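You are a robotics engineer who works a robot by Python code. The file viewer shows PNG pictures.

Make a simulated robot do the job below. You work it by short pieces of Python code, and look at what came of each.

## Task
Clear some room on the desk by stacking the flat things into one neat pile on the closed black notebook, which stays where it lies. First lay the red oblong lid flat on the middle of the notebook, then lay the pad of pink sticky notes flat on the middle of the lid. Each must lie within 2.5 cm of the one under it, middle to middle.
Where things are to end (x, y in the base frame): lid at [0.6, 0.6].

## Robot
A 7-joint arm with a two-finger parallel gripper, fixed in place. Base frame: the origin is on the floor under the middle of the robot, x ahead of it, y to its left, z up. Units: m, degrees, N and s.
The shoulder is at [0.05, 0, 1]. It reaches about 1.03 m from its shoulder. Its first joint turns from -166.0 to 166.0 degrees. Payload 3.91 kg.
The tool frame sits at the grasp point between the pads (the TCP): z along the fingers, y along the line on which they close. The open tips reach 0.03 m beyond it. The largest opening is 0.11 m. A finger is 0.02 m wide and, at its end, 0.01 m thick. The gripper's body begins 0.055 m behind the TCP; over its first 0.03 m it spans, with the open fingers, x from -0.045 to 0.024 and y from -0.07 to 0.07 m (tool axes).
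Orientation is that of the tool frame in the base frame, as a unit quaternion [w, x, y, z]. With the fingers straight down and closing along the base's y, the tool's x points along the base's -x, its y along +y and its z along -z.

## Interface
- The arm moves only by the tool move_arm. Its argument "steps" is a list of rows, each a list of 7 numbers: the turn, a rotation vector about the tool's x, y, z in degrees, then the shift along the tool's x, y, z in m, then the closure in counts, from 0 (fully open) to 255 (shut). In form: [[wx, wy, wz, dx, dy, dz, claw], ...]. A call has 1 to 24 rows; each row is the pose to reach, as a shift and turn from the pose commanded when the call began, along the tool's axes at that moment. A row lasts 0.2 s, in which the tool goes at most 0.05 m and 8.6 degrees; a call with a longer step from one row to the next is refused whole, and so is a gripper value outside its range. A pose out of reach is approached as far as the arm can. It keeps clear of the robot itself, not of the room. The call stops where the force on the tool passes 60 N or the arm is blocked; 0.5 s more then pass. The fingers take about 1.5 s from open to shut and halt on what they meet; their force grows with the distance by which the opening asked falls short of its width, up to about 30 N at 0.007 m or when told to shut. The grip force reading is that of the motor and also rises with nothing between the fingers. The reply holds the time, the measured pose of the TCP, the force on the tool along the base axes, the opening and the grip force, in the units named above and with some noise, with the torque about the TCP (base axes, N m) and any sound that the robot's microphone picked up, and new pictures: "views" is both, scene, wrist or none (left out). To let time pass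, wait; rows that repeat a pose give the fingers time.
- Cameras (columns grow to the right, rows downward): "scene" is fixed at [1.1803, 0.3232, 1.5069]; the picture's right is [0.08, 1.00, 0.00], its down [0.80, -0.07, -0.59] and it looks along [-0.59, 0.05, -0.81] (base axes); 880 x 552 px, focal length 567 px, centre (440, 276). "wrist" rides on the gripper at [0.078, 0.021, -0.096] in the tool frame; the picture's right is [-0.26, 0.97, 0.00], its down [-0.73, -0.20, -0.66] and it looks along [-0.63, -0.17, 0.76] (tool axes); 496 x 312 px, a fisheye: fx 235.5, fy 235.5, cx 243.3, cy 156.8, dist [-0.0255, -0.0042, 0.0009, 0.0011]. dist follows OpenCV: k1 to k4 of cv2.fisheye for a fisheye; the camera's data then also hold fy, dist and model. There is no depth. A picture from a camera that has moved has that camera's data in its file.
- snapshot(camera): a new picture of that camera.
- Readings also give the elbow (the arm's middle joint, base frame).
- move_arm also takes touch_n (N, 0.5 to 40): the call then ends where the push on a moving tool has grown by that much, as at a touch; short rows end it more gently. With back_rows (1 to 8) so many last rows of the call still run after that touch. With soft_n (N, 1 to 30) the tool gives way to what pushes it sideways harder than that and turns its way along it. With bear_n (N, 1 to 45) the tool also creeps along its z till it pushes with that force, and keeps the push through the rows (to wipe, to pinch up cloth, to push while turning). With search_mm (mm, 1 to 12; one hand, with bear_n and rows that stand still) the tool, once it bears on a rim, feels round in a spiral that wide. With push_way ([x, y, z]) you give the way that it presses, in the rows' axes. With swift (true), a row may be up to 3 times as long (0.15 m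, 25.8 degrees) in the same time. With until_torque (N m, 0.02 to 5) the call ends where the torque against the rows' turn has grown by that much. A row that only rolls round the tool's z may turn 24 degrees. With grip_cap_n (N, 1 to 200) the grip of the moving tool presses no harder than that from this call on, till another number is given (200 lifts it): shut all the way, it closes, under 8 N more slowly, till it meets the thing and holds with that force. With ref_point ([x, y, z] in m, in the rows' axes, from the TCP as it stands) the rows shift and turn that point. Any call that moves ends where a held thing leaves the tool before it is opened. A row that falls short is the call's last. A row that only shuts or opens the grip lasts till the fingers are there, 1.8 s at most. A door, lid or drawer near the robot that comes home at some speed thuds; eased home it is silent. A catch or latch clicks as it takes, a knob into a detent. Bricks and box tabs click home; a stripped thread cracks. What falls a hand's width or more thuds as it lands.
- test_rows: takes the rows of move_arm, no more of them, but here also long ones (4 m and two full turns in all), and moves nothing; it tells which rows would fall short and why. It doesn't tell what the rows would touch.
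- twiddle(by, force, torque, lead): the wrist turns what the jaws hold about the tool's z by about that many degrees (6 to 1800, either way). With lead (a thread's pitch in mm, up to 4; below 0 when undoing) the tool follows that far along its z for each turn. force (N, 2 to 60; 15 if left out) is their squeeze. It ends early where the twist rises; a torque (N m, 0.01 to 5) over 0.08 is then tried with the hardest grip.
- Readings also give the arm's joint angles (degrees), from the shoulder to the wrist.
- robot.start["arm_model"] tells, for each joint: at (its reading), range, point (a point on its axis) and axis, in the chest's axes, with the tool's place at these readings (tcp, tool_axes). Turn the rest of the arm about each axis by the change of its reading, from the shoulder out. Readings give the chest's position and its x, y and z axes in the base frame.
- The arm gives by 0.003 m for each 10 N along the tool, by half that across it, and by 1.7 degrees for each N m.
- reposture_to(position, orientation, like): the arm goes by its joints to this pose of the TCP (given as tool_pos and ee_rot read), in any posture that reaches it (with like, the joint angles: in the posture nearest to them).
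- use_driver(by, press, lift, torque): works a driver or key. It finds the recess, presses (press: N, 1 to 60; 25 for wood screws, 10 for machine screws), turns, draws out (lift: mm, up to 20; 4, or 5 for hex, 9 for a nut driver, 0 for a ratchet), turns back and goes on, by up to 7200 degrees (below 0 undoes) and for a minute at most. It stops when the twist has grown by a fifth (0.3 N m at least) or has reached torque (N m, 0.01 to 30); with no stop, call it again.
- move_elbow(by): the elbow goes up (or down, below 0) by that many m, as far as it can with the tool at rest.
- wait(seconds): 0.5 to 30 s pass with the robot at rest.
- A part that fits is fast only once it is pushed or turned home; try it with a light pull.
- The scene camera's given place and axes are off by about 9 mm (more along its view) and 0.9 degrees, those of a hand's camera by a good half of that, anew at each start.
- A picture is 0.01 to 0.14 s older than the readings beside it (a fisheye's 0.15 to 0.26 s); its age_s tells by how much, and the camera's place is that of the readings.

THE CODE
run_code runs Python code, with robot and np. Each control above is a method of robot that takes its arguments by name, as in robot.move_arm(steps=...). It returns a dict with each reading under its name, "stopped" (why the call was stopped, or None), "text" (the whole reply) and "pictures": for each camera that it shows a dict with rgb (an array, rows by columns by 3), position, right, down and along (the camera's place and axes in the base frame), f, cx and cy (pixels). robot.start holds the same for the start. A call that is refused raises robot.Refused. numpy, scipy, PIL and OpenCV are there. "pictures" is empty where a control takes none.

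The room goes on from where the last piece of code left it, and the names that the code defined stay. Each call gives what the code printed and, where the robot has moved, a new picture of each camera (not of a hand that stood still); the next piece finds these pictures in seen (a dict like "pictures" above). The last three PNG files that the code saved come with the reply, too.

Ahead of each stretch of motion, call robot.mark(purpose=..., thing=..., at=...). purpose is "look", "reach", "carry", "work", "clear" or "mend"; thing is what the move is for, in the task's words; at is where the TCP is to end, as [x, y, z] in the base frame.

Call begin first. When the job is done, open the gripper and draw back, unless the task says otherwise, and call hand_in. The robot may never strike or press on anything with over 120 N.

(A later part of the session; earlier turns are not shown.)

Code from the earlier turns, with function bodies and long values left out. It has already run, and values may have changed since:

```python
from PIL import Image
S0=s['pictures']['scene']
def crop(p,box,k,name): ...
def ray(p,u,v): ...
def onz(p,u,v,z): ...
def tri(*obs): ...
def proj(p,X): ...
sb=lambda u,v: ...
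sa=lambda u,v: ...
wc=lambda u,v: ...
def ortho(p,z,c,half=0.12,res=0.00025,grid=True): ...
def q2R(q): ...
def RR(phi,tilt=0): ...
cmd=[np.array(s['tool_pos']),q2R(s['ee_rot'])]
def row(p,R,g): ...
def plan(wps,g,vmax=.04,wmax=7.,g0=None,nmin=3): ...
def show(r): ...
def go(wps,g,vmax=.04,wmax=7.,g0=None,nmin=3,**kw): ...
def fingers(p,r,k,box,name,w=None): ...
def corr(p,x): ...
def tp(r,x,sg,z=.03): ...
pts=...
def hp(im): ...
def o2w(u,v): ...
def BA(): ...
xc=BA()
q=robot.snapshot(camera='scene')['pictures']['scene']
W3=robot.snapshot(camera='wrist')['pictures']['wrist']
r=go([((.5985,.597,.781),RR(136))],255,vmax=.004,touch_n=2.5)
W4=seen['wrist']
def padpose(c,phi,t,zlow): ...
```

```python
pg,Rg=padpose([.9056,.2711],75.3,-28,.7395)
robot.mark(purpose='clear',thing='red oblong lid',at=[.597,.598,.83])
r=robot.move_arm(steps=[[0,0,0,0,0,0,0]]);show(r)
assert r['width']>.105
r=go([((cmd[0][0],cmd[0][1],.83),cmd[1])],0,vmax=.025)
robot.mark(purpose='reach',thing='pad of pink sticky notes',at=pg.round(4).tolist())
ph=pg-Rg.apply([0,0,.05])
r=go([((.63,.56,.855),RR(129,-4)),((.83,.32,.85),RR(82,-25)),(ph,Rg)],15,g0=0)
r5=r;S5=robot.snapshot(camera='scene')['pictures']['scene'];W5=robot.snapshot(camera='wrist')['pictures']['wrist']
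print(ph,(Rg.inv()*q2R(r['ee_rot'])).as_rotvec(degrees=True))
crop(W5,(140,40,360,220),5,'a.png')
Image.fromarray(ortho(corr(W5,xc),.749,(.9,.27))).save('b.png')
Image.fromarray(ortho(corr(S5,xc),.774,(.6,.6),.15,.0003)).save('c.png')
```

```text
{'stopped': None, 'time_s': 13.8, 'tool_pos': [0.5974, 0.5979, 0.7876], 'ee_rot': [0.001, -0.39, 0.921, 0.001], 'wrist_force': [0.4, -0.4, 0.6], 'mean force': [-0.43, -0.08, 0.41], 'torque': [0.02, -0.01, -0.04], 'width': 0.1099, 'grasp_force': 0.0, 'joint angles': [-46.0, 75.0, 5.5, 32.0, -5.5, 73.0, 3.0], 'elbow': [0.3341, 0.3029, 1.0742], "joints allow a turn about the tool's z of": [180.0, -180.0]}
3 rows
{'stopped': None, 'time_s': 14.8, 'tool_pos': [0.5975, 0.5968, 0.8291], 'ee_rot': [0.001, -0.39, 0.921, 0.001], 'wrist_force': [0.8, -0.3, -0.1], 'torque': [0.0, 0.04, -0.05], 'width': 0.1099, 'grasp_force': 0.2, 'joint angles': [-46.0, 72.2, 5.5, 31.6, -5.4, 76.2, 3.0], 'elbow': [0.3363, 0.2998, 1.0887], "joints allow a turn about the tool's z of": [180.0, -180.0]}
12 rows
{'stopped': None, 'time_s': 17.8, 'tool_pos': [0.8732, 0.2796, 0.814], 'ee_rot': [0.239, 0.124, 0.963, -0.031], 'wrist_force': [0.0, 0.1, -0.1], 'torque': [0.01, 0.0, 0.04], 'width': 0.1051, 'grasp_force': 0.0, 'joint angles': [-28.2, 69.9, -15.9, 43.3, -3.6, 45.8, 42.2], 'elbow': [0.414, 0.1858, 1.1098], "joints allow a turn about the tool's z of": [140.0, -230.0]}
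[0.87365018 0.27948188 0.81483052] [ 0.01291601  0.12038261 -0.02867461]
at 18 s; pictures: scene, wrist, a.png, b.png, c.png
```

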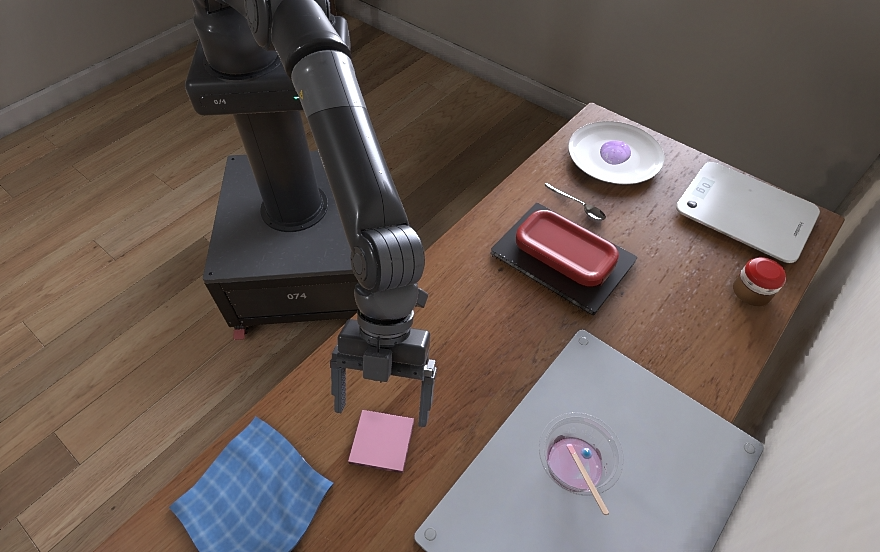

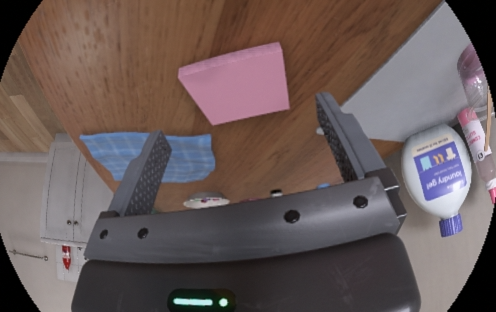

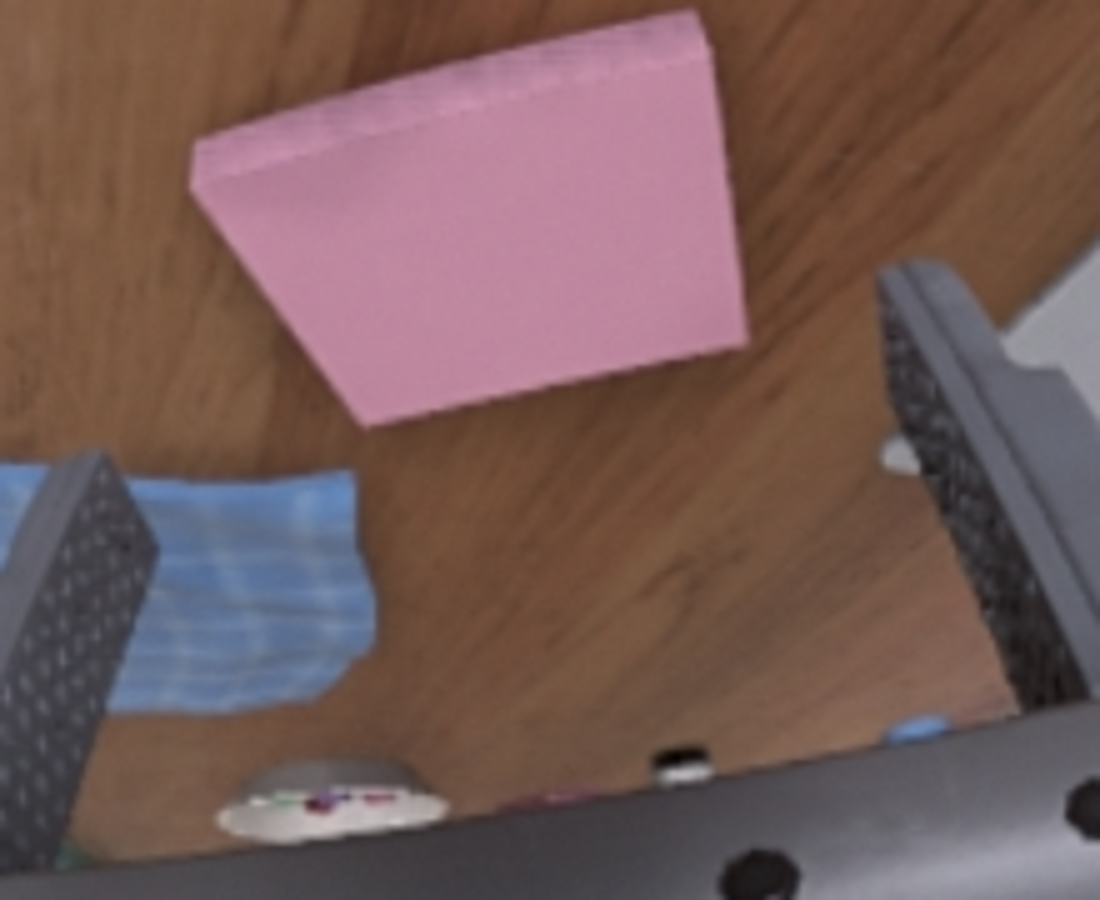

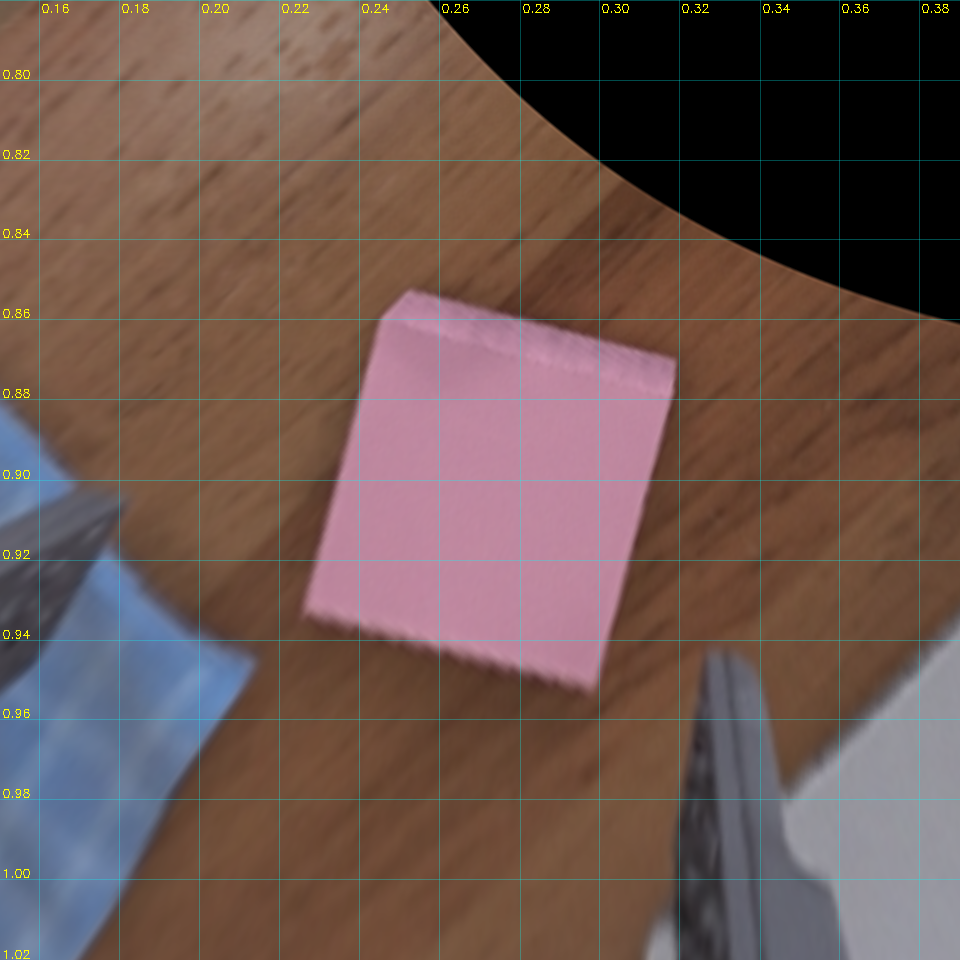

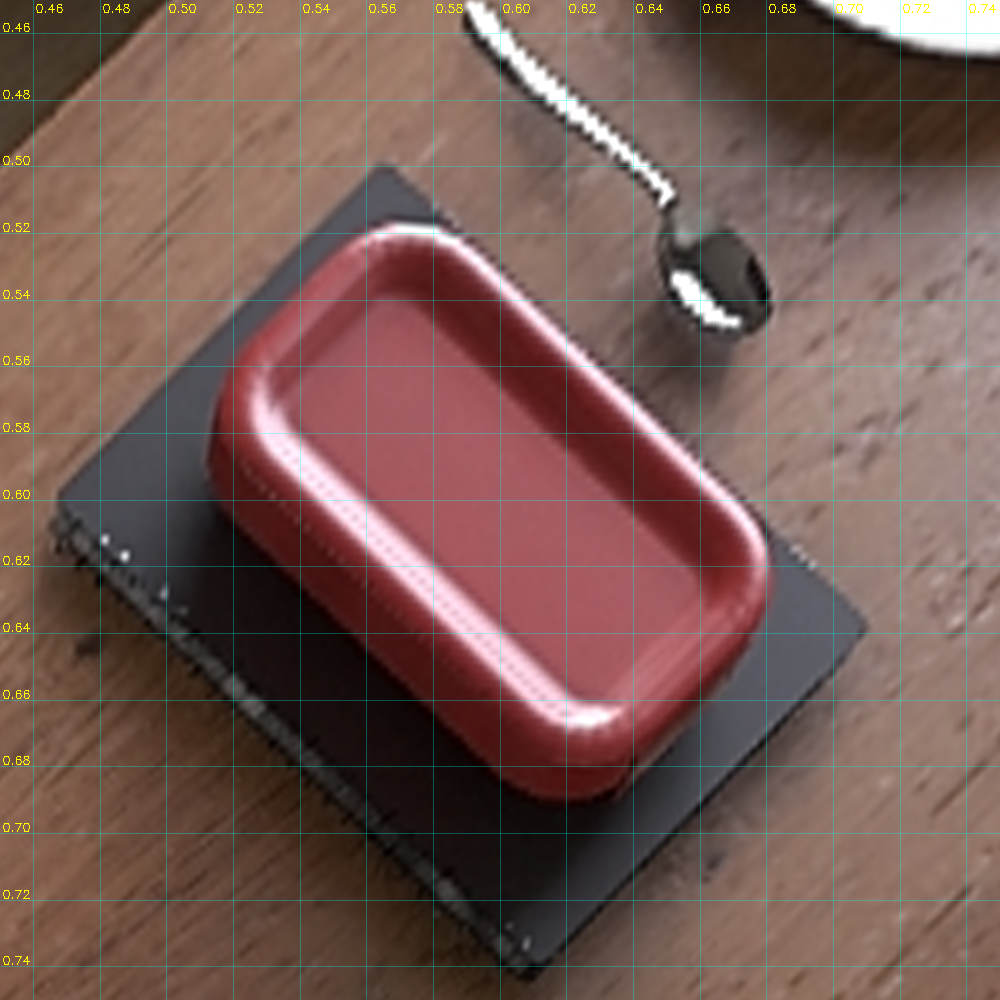

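```python
w5=lambda u,v:(W5,140+u/5,40+v/5)
sp=lambda u,v:(S0,340+u/12,400+v/12)
pts[4][1].append(w5(712,50))
pts+= [('pad',[sp(265,117),w5(190,187)]),('pad',[sp(755,853),w5(749,343)]),('pad',[sp(98,738),w5(364,429)])]
xc=BA()
Wc=corr(W5,xc)
for top,sc,bot in[((712,50),(890,216),(696,9)),((190,187),(265,117),(195,141))]:
    X=tri((Wc,*w5(*top)[1:]),(corr(S0,xc),*sp(*sc)[1:]))[0]
    zs=np.arange(.73,.75,.0002);e=[np.linalg.norm(proj(Wc,[X[0],X[1],z])[0]-w5(*bot)[1:]) for z in zs]
    print(X,zs[np.argmin(e)],min(e))
print(np.mean([tri(*[(corr(p,xc),u,v) for p,u,v in o])[0] for k,o in pts if k=='pad'],0))
fingers(corr(S5,xc),r5,7,(320,360,450,480),'a.png')
```

```text
[ 0.0057  0.0036 -0.0238  0.0024  0.0026  0.0018  0.0026 -0.0001 -0.0048
  0.0039 -0.0006 -0.0043] {'desk': np.float64(0.7384), 'nb': np.float64(0.7487), 'pad': np.float64(0.7488)} [0.0015 0.002  0.0011]
[ 1.1  0.7 -2.6  0.3  0.3  0.2  0.9 -0.  -1.   0.8 -0.1 -0.9  0.8 -0.5
  0.  -0.6 -0.7 -0.2  0.7  0.7  0.2 -0.1  0.6  1.8 -0.1  0.1 -0.2 -1.
 -1.  -0.9  1.3  0.7  0.2  0.2 -0.4 -0.4  0.2  0.  -0.3 -0.2  0.1  0.3
 -0.1 -0.3 -0.2  0.1 -0.3 -0.1  0.2  0.   0.  -0.1 -0.1  0.   0.   0.2
  0.2 -0.2 -0.  -0.  -0.   0.1 -0.1  0.2  0.2  0.   0.2 -0.2 -0.5  0.1
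  0.2 -0.3 -0.6  0.1  0.1  0.1  0.  -0.1  0.  -0.2 -0.2  0.1  0.7  0.1
 -0.3  0.2 -0.  -0.1  0.   0.1  0.4  0.4 -0.4 -0.2]
[0.8781 0.3185 0.7488] 0.7397999999999989 0.41289820483006534
[0.8594 0.2447 0.7486] 0.738799999999999 0.8758335216003187
[0.905675 0.271925 0.748825]
at 18 s; pictures: a.png
```

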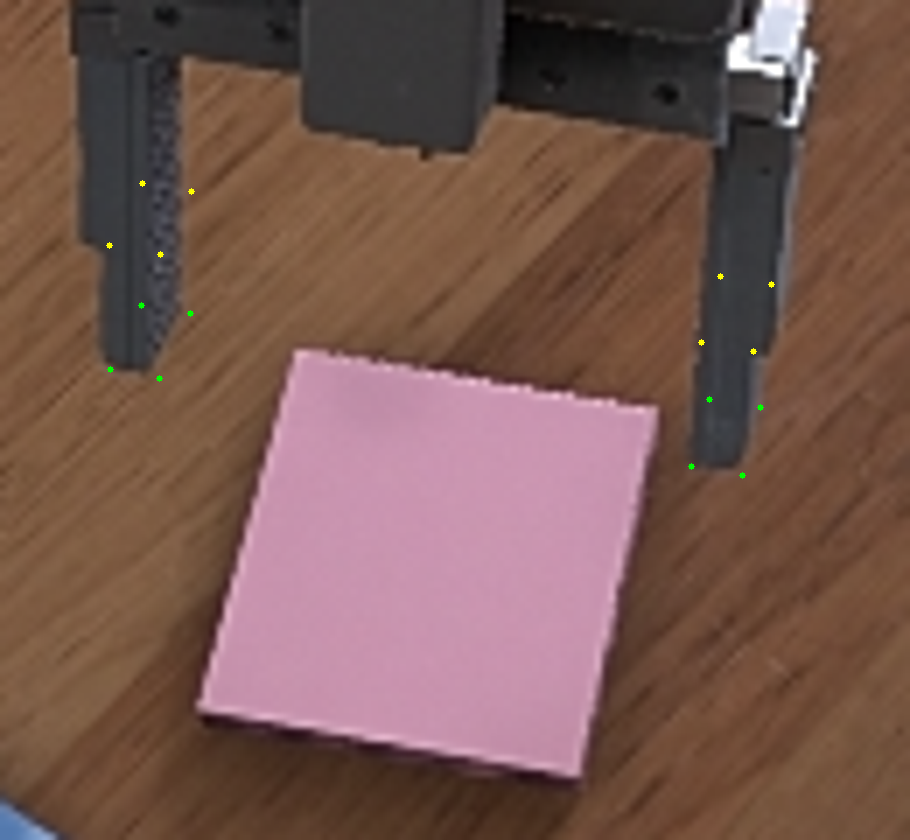

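```python
pg,Rg=padpose([.9057,.2719],75.3,-28,.7402)
robot.mark(purpose='reach',thing='pad of pink sticky notes',at=pg.round(4).tolist())
r=go([(pg,Rg)],15,vmax=.006,touch_n=2.5);r6=r
print(pg,tp(r,.01,1),tp(r,.01,-1))
W6=robot.snapshot(camera='wrist')['pictures']['wrist'];S6=robot.snapshot(camera='scene')['pictures']['scene']
crop(W6,(110,40,380,220),5,'a.png');crop(S6,(320,370,450,490),7,'b.png')
```

```text
10 rows
{'stopped': None, 'time_s': 20.5, 'tool_pos': [0.8959, 0.2736, 0.7719], 'ee_rot': [0.239, 0.124, 0.963, -0.031], 'wrist_force': [-0.4, -0.2, 0.4], 'torque': [0.03, 0.0, -0.01], 'width': 0.1051, 'grasp_force': 0.1, 'joint angles': [-25.4, 79.0, -15.3, 30.3, -3.2, 49.3, 41.6], 'elbow': [0.4332, 0.1681, 1.0457], "joints allow a turn about the tool's z of": [140.0, -220.0]}
[0.89645542 0.27432527 0.77138314] [0.91423417 0.32310622 0.7406831 ] [0.88759843 0.22143742 0.74072868]
at 21 s; pictures: scene, wrist, a.png, b.png
```

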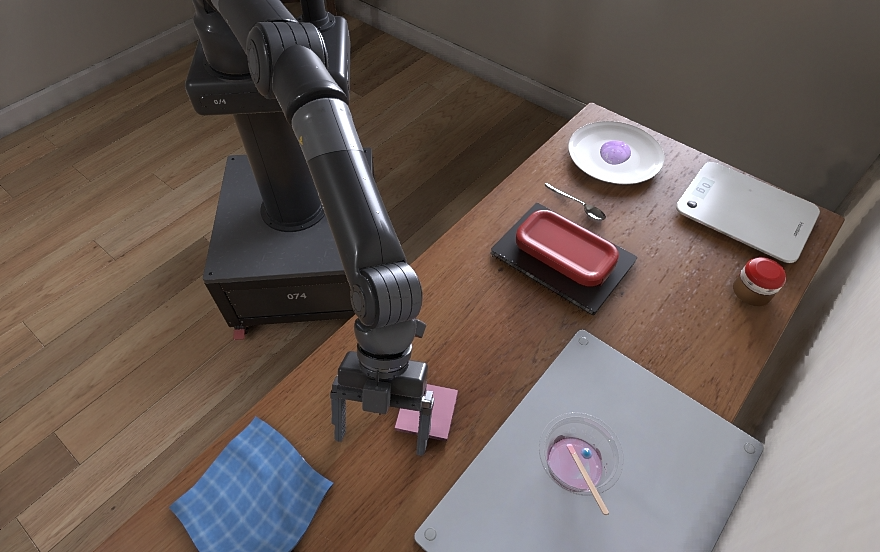

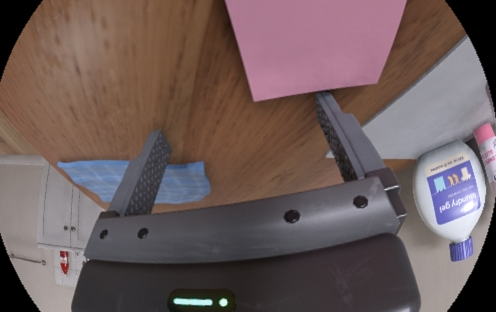

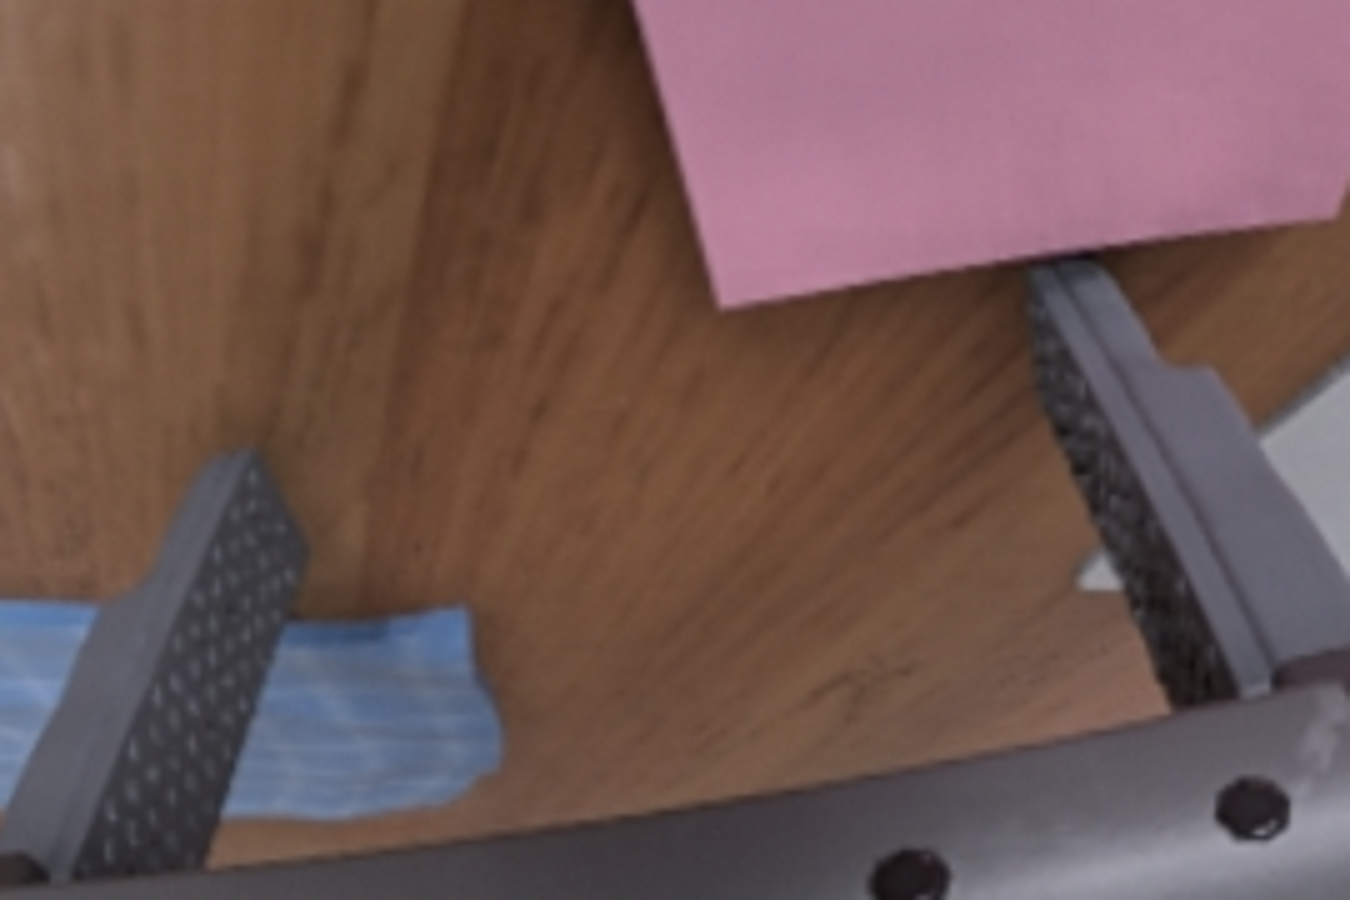

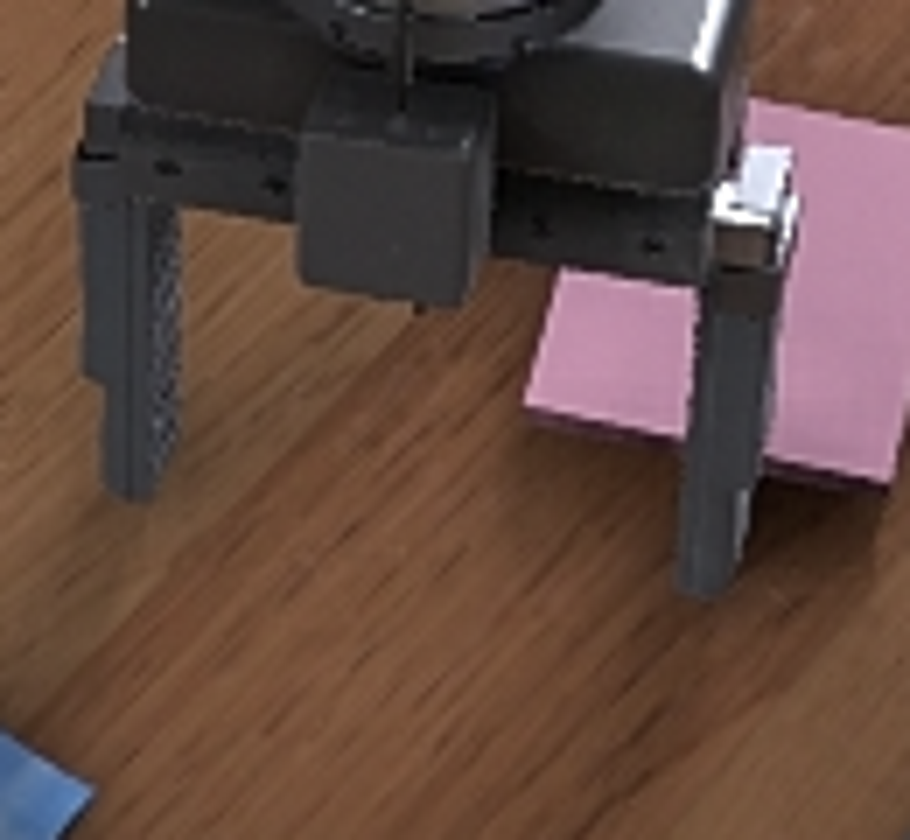

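```python
print(r['text'])
S7=robot.snapshot(camera='scene')['pictures']['scene'];W7=robot.snapshot(camera='wrist')['pictures']['wrist']
crop(S7,(385,375,470,455),12,'a.png')
Image.fromarray(np.hstack([ortho(corr(W7,xc),.7488,(.87,.33),.09),ortho(corr(S7,xc),.7488,(.87,.33),.09)])).save('b.png')
d=np.abs(S7['rgb'].astype(int)-S5['rgb']).max(2);Image.fromarray(np.clip(d*4,0,255).astype(np.uint8)).save('c.png')
```

```text
time_s: 20.5
tool_pos: [0.8959, 0.2736, 0.7719]
ee_rot: [0.239, 0.124, 0.963, -0.031]
wrist_force: [-0.4, -0.2, 0.4]
torque: [0.03, 0.0, -0.01]
width: 0.1051
grasp_force: 0.1
joint angles: [-25.4, 79.0, -15.3, 30.3, -3.2, 49.3, 41.6]
elbow: [0.4332, 0.1681, 1.0457]
joints allow a turn about the tool's z of: [140.0, -220.0]
chest position: [0.0003, 0.0002, 1.0005]
chest axes: [[1.0, 0.0004, -0.0001], [-0.0004, 1.0, -0.0001], [0.0001, 0.0001, 1.0]]
at 21 s; pictures: a.png, b.png, c.png
```

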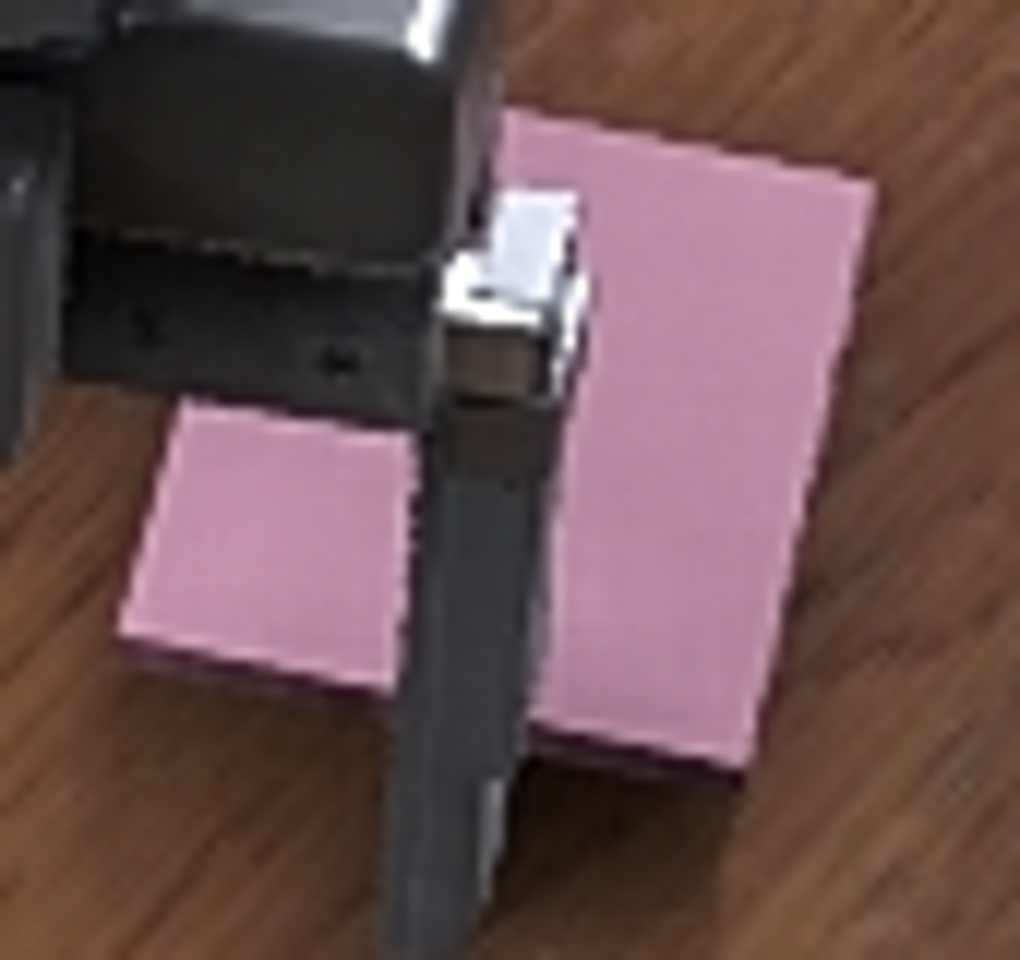

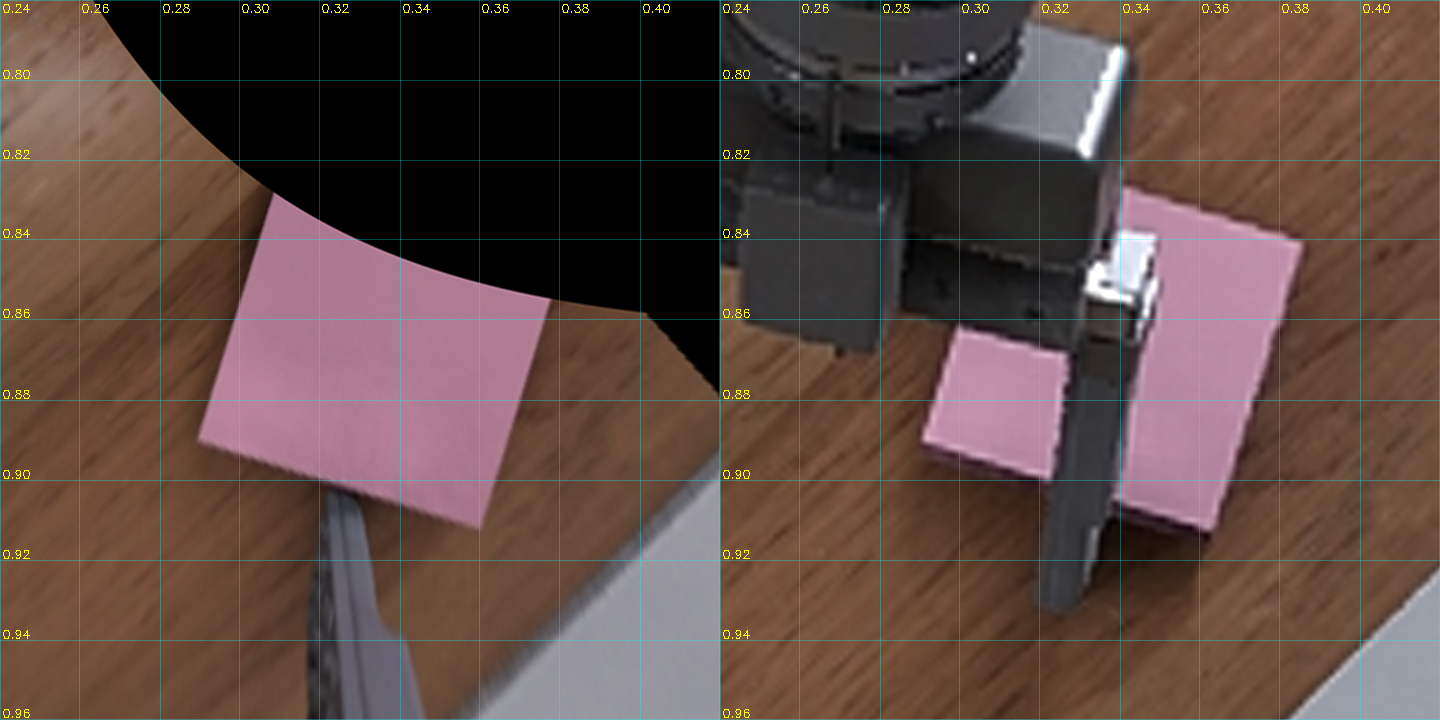

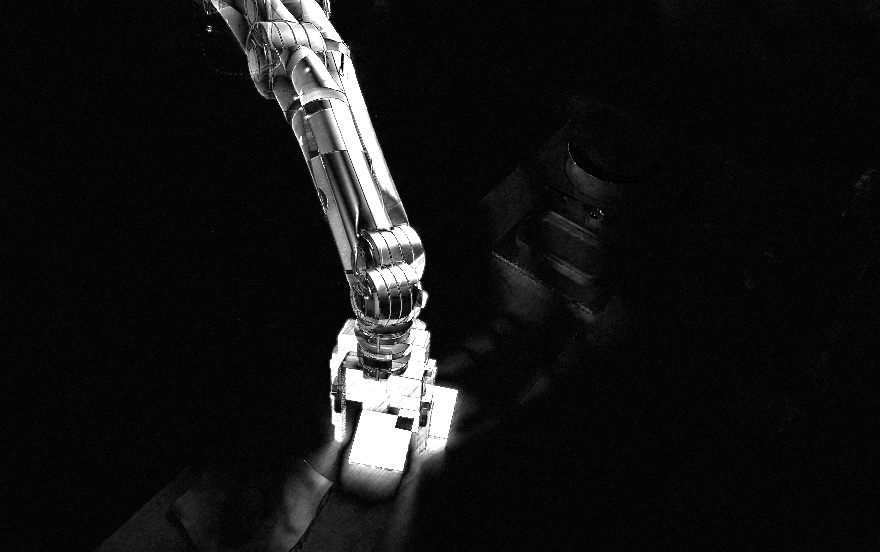

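```python
pg,Rg=padpose([.8655,.3372],72.6,-28,.7398)
wps=[(cmd[0]+[0,0,.024],cmd[1]),((cmd[0]+pg)/2+[0,0,.032],RR(74,-28)),(pg+[0,0,.024],Rg)]
t=robot.test_rows(steps=[row(p,R,15) for p,R in wps+[(pg,Rg)]])['text'];print(t)
assert 'every row' in t
robot.mark(purpose='mend',thing='pad of pink sticky notes',at=pg.round(4).tolist())
r=go(wps,15,vmax=.022)
W8=robot.snapshot(camera='wrist')['pictures']['wrist'];S8=robot.snapshot(camera='scene')['pictures']['scene']
print(pg,cmd[0])
Image.fromarray(np.hstack([ortho(corr(W8,xc),.7488,(.87,.33),.09),ortho(corr(S8,xc),.7488,(.87,.33),.09)])).save('b.png')
```

```text
every row is in reach
8 rows
{'stopped': None, 'time_s': 22.6, 'tool_pos': [0.8567, 0.341, 0.797], 'ee_rot': [0.238, 0.144, 0.96, -0.037], 'wrist_force': [0.0, -0.7, 1.2], 'torque': [-0.01, 0.0, 0.02], 'width': 0.1051, 'grasp_force': 0.1, 'joint angles': [-32.6, 74.9, -17.7, 35.9, -4.3, 50.7, 49.9], 'elbow': [0.4025, 0.2147, 1.0737], "joints allow a turn about the tool's z of": [130.0, -230.0]}
[0.85637993 0.34005806 0.77098314] [0.85637993 0.34005806 0.79498314]
at 23 s; pictures: scene, wrist, b.png
```

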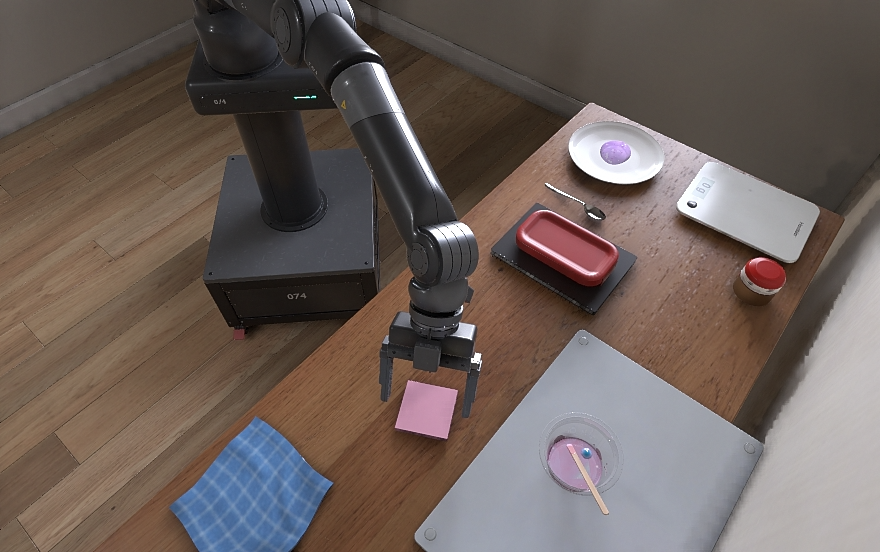

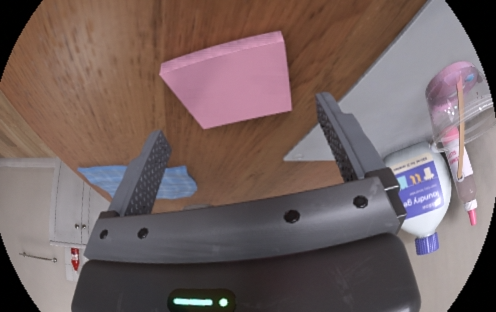

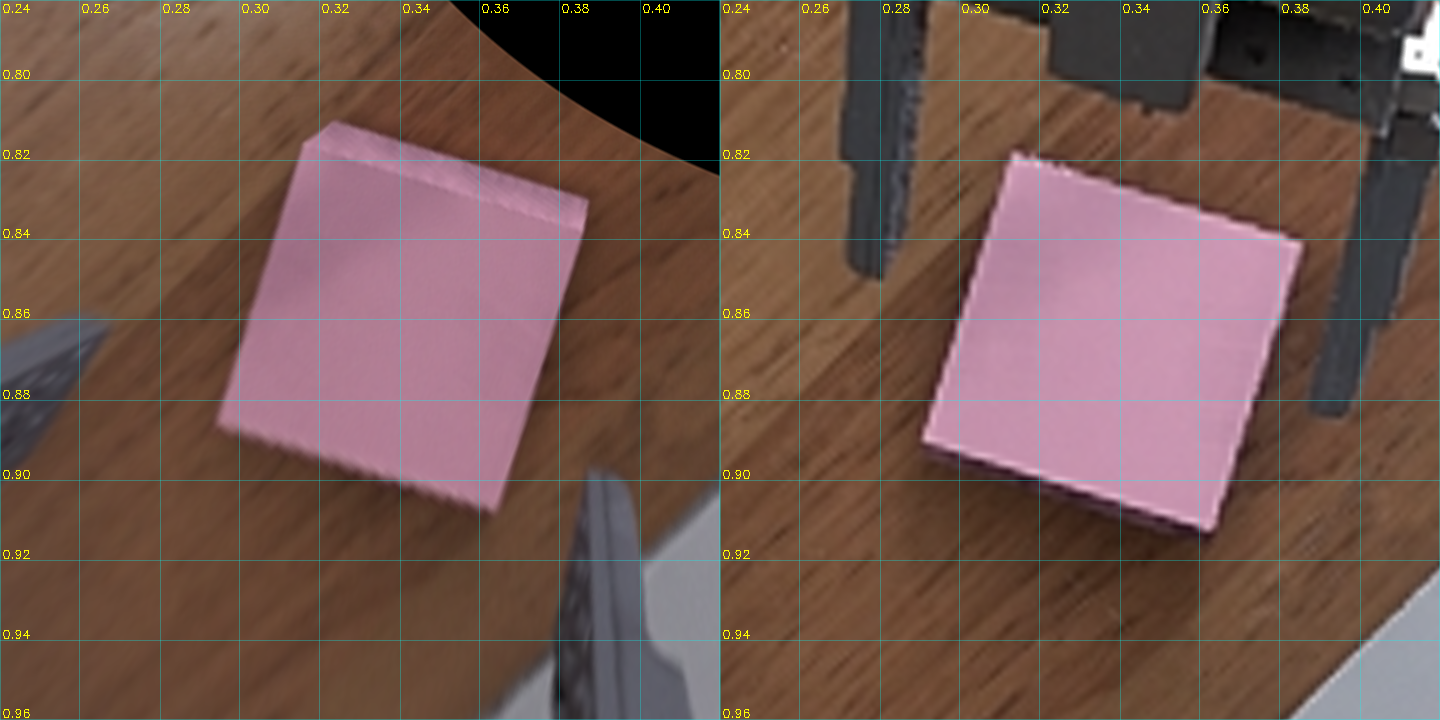

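```python
robot.mark(purpose='reach',thing='pad of pink sticky notes',at=pg.round(4).tolist())
r=go([(pg,Rg)],15,vmax=.006,touch_n=2.5);r9=r
print(pg,tp(r,.01,1),tp(r,.01,-1))
W9=robot.snapshot(camera='wrist')['pictures']['wrist'];S9=robot.snapshot(camera='scene')['pictures']['scene']
crop(W9,(110,20,380,200),5,'a.png');crop(S9,(360,340,490,460),7,'b.png')
```

```text
6 rows
{'stopped': None, 'time_s': 24.0, 'tool_pos': [0.8567, 0.3391, 0.7717], 'ee_rot': [0.238, 0.144, 0.96, -0.037], 'wrist_force': [-0.2, 0.2, 1.2], 'torque': [0.08, -0.03, 0.04], 'width': 0.1051, 'grasp_force': 0.2, 'joint angles': [-32.5, 76.9, -17.8, 35.5, -4.3, 49.2, 50.6], 'elbow': [0.4119, 0.2129, 1.059], "joints allow a turn about the tool's z of": [130.0, -230.0]}
[0.85637993 0.34005806 0.77098314] [0.87708065 0.38772929 0.74037392] [0.84618237 0.28727414 0.74063616]
at 24 s; pictures: scene, wrist, a.png, b.png
```

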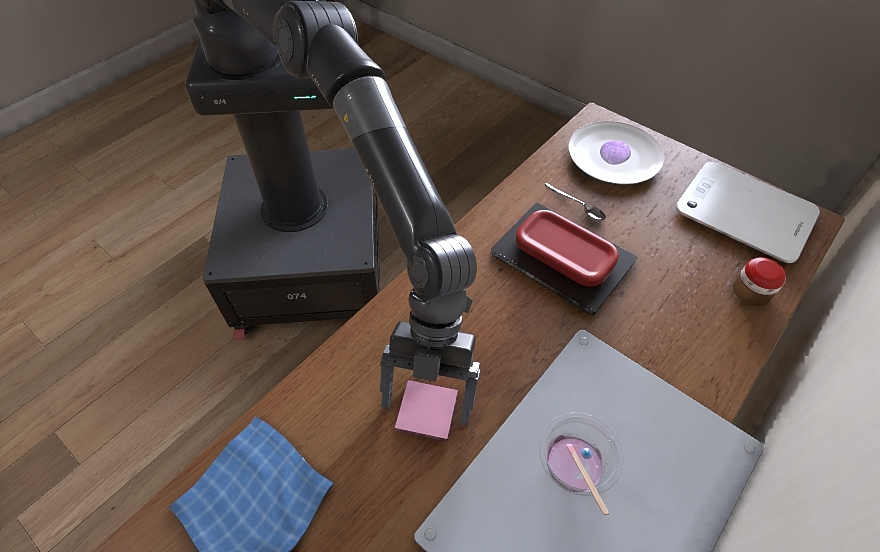

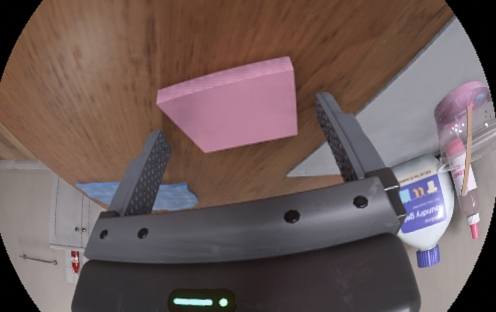

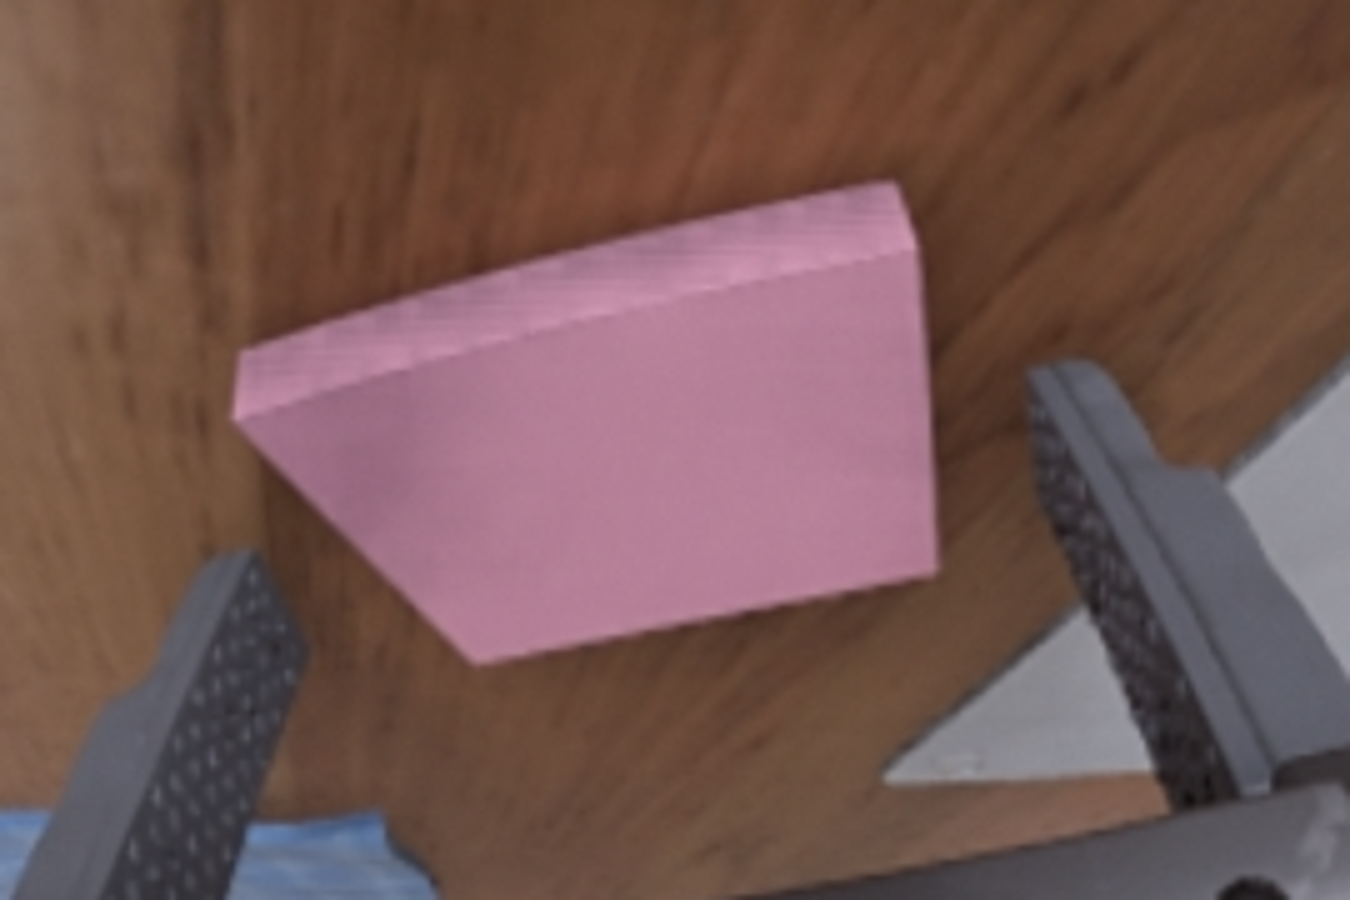

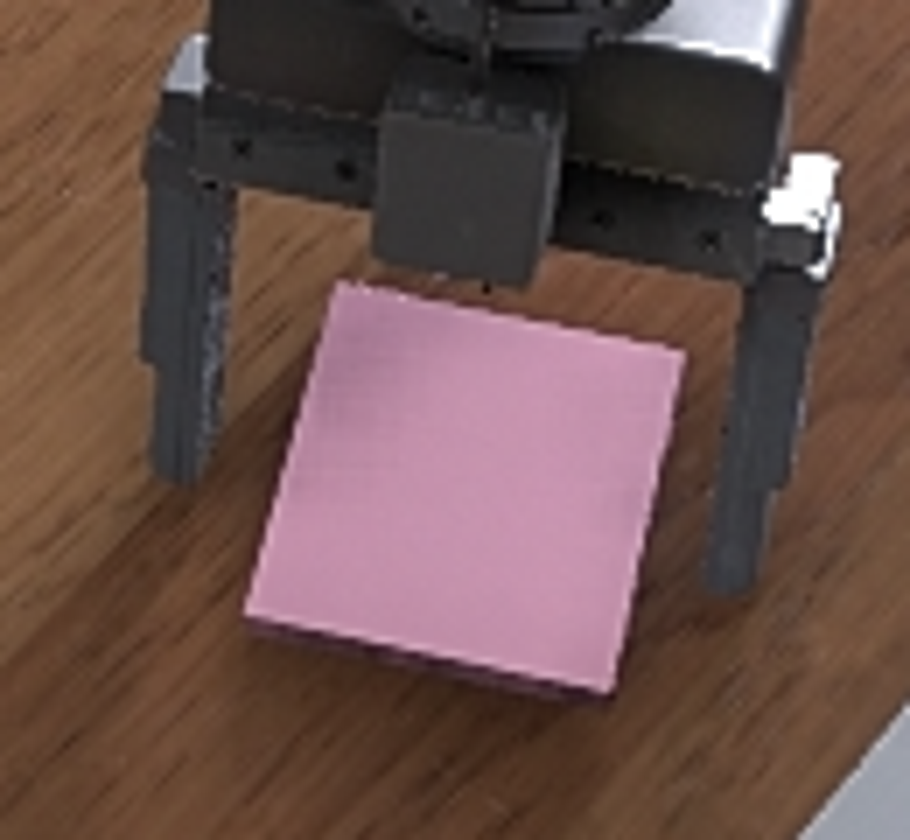

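```python
r=robot.move_arm(steps=[[0,0,0,0,0,0,255]],grip_cap_n=14);show(r);r10=r
W10=robot.snapshot(camera='wrist')['pictures']['wrist'];S10=robot.snapshot(camera='scene')['pictures']['scene']
Image.fromarray(np.hstack([ortho(corr(W10,xc),.7488,(.87,.33),.09),ortho(corr(S10,xc),.7488,(.87,.33),.09)])).save('a.png')
Image.fromarray(np.hstack([ortho(corr(W4,xc),.774,(.6,.6),.1),ortho(corr(S10,xc),.774,(.6,.6),.1)])).save('b.png')
for phi in (46,136):
    p,R=padpose([.599,.598],phi,-28,.775)
    print(phi,robot.test_rows(steps=[row(cmd[0]+[0,0,.06],cmd[1],255),row(p+[0,0,.04],R,255),row(p-[0,0,.01],R,255)])['text'])
```

```text
{'stopped': None, 'time_s': 26.4, 'tool_pos': [0.8565, 0.3393, 0.7717], 'ee_rot': [0.239, 0.149, 0.959, -0.037], 'wrist_force': [0.0, -0.5, 3.1], 'mean force': [-0.15, -0.33, 1.94], 'torque': [0.05, 0.04, 0.0], 'width': 0.0752, 'grasp_force': 14.3, 'joint angles': [-32.6, 76.9, -18.0, 35.4, -4.3, 49.3, 51.2], 'elbow': [0.4082, 0.2158, 1.0587], "joints allow a turn about the tool's z of": [130.0, -230.0]}
46 every row is in reach
136 every row is in reach
at 26 s; pictures: scene, wrist, a.png, b.png
```

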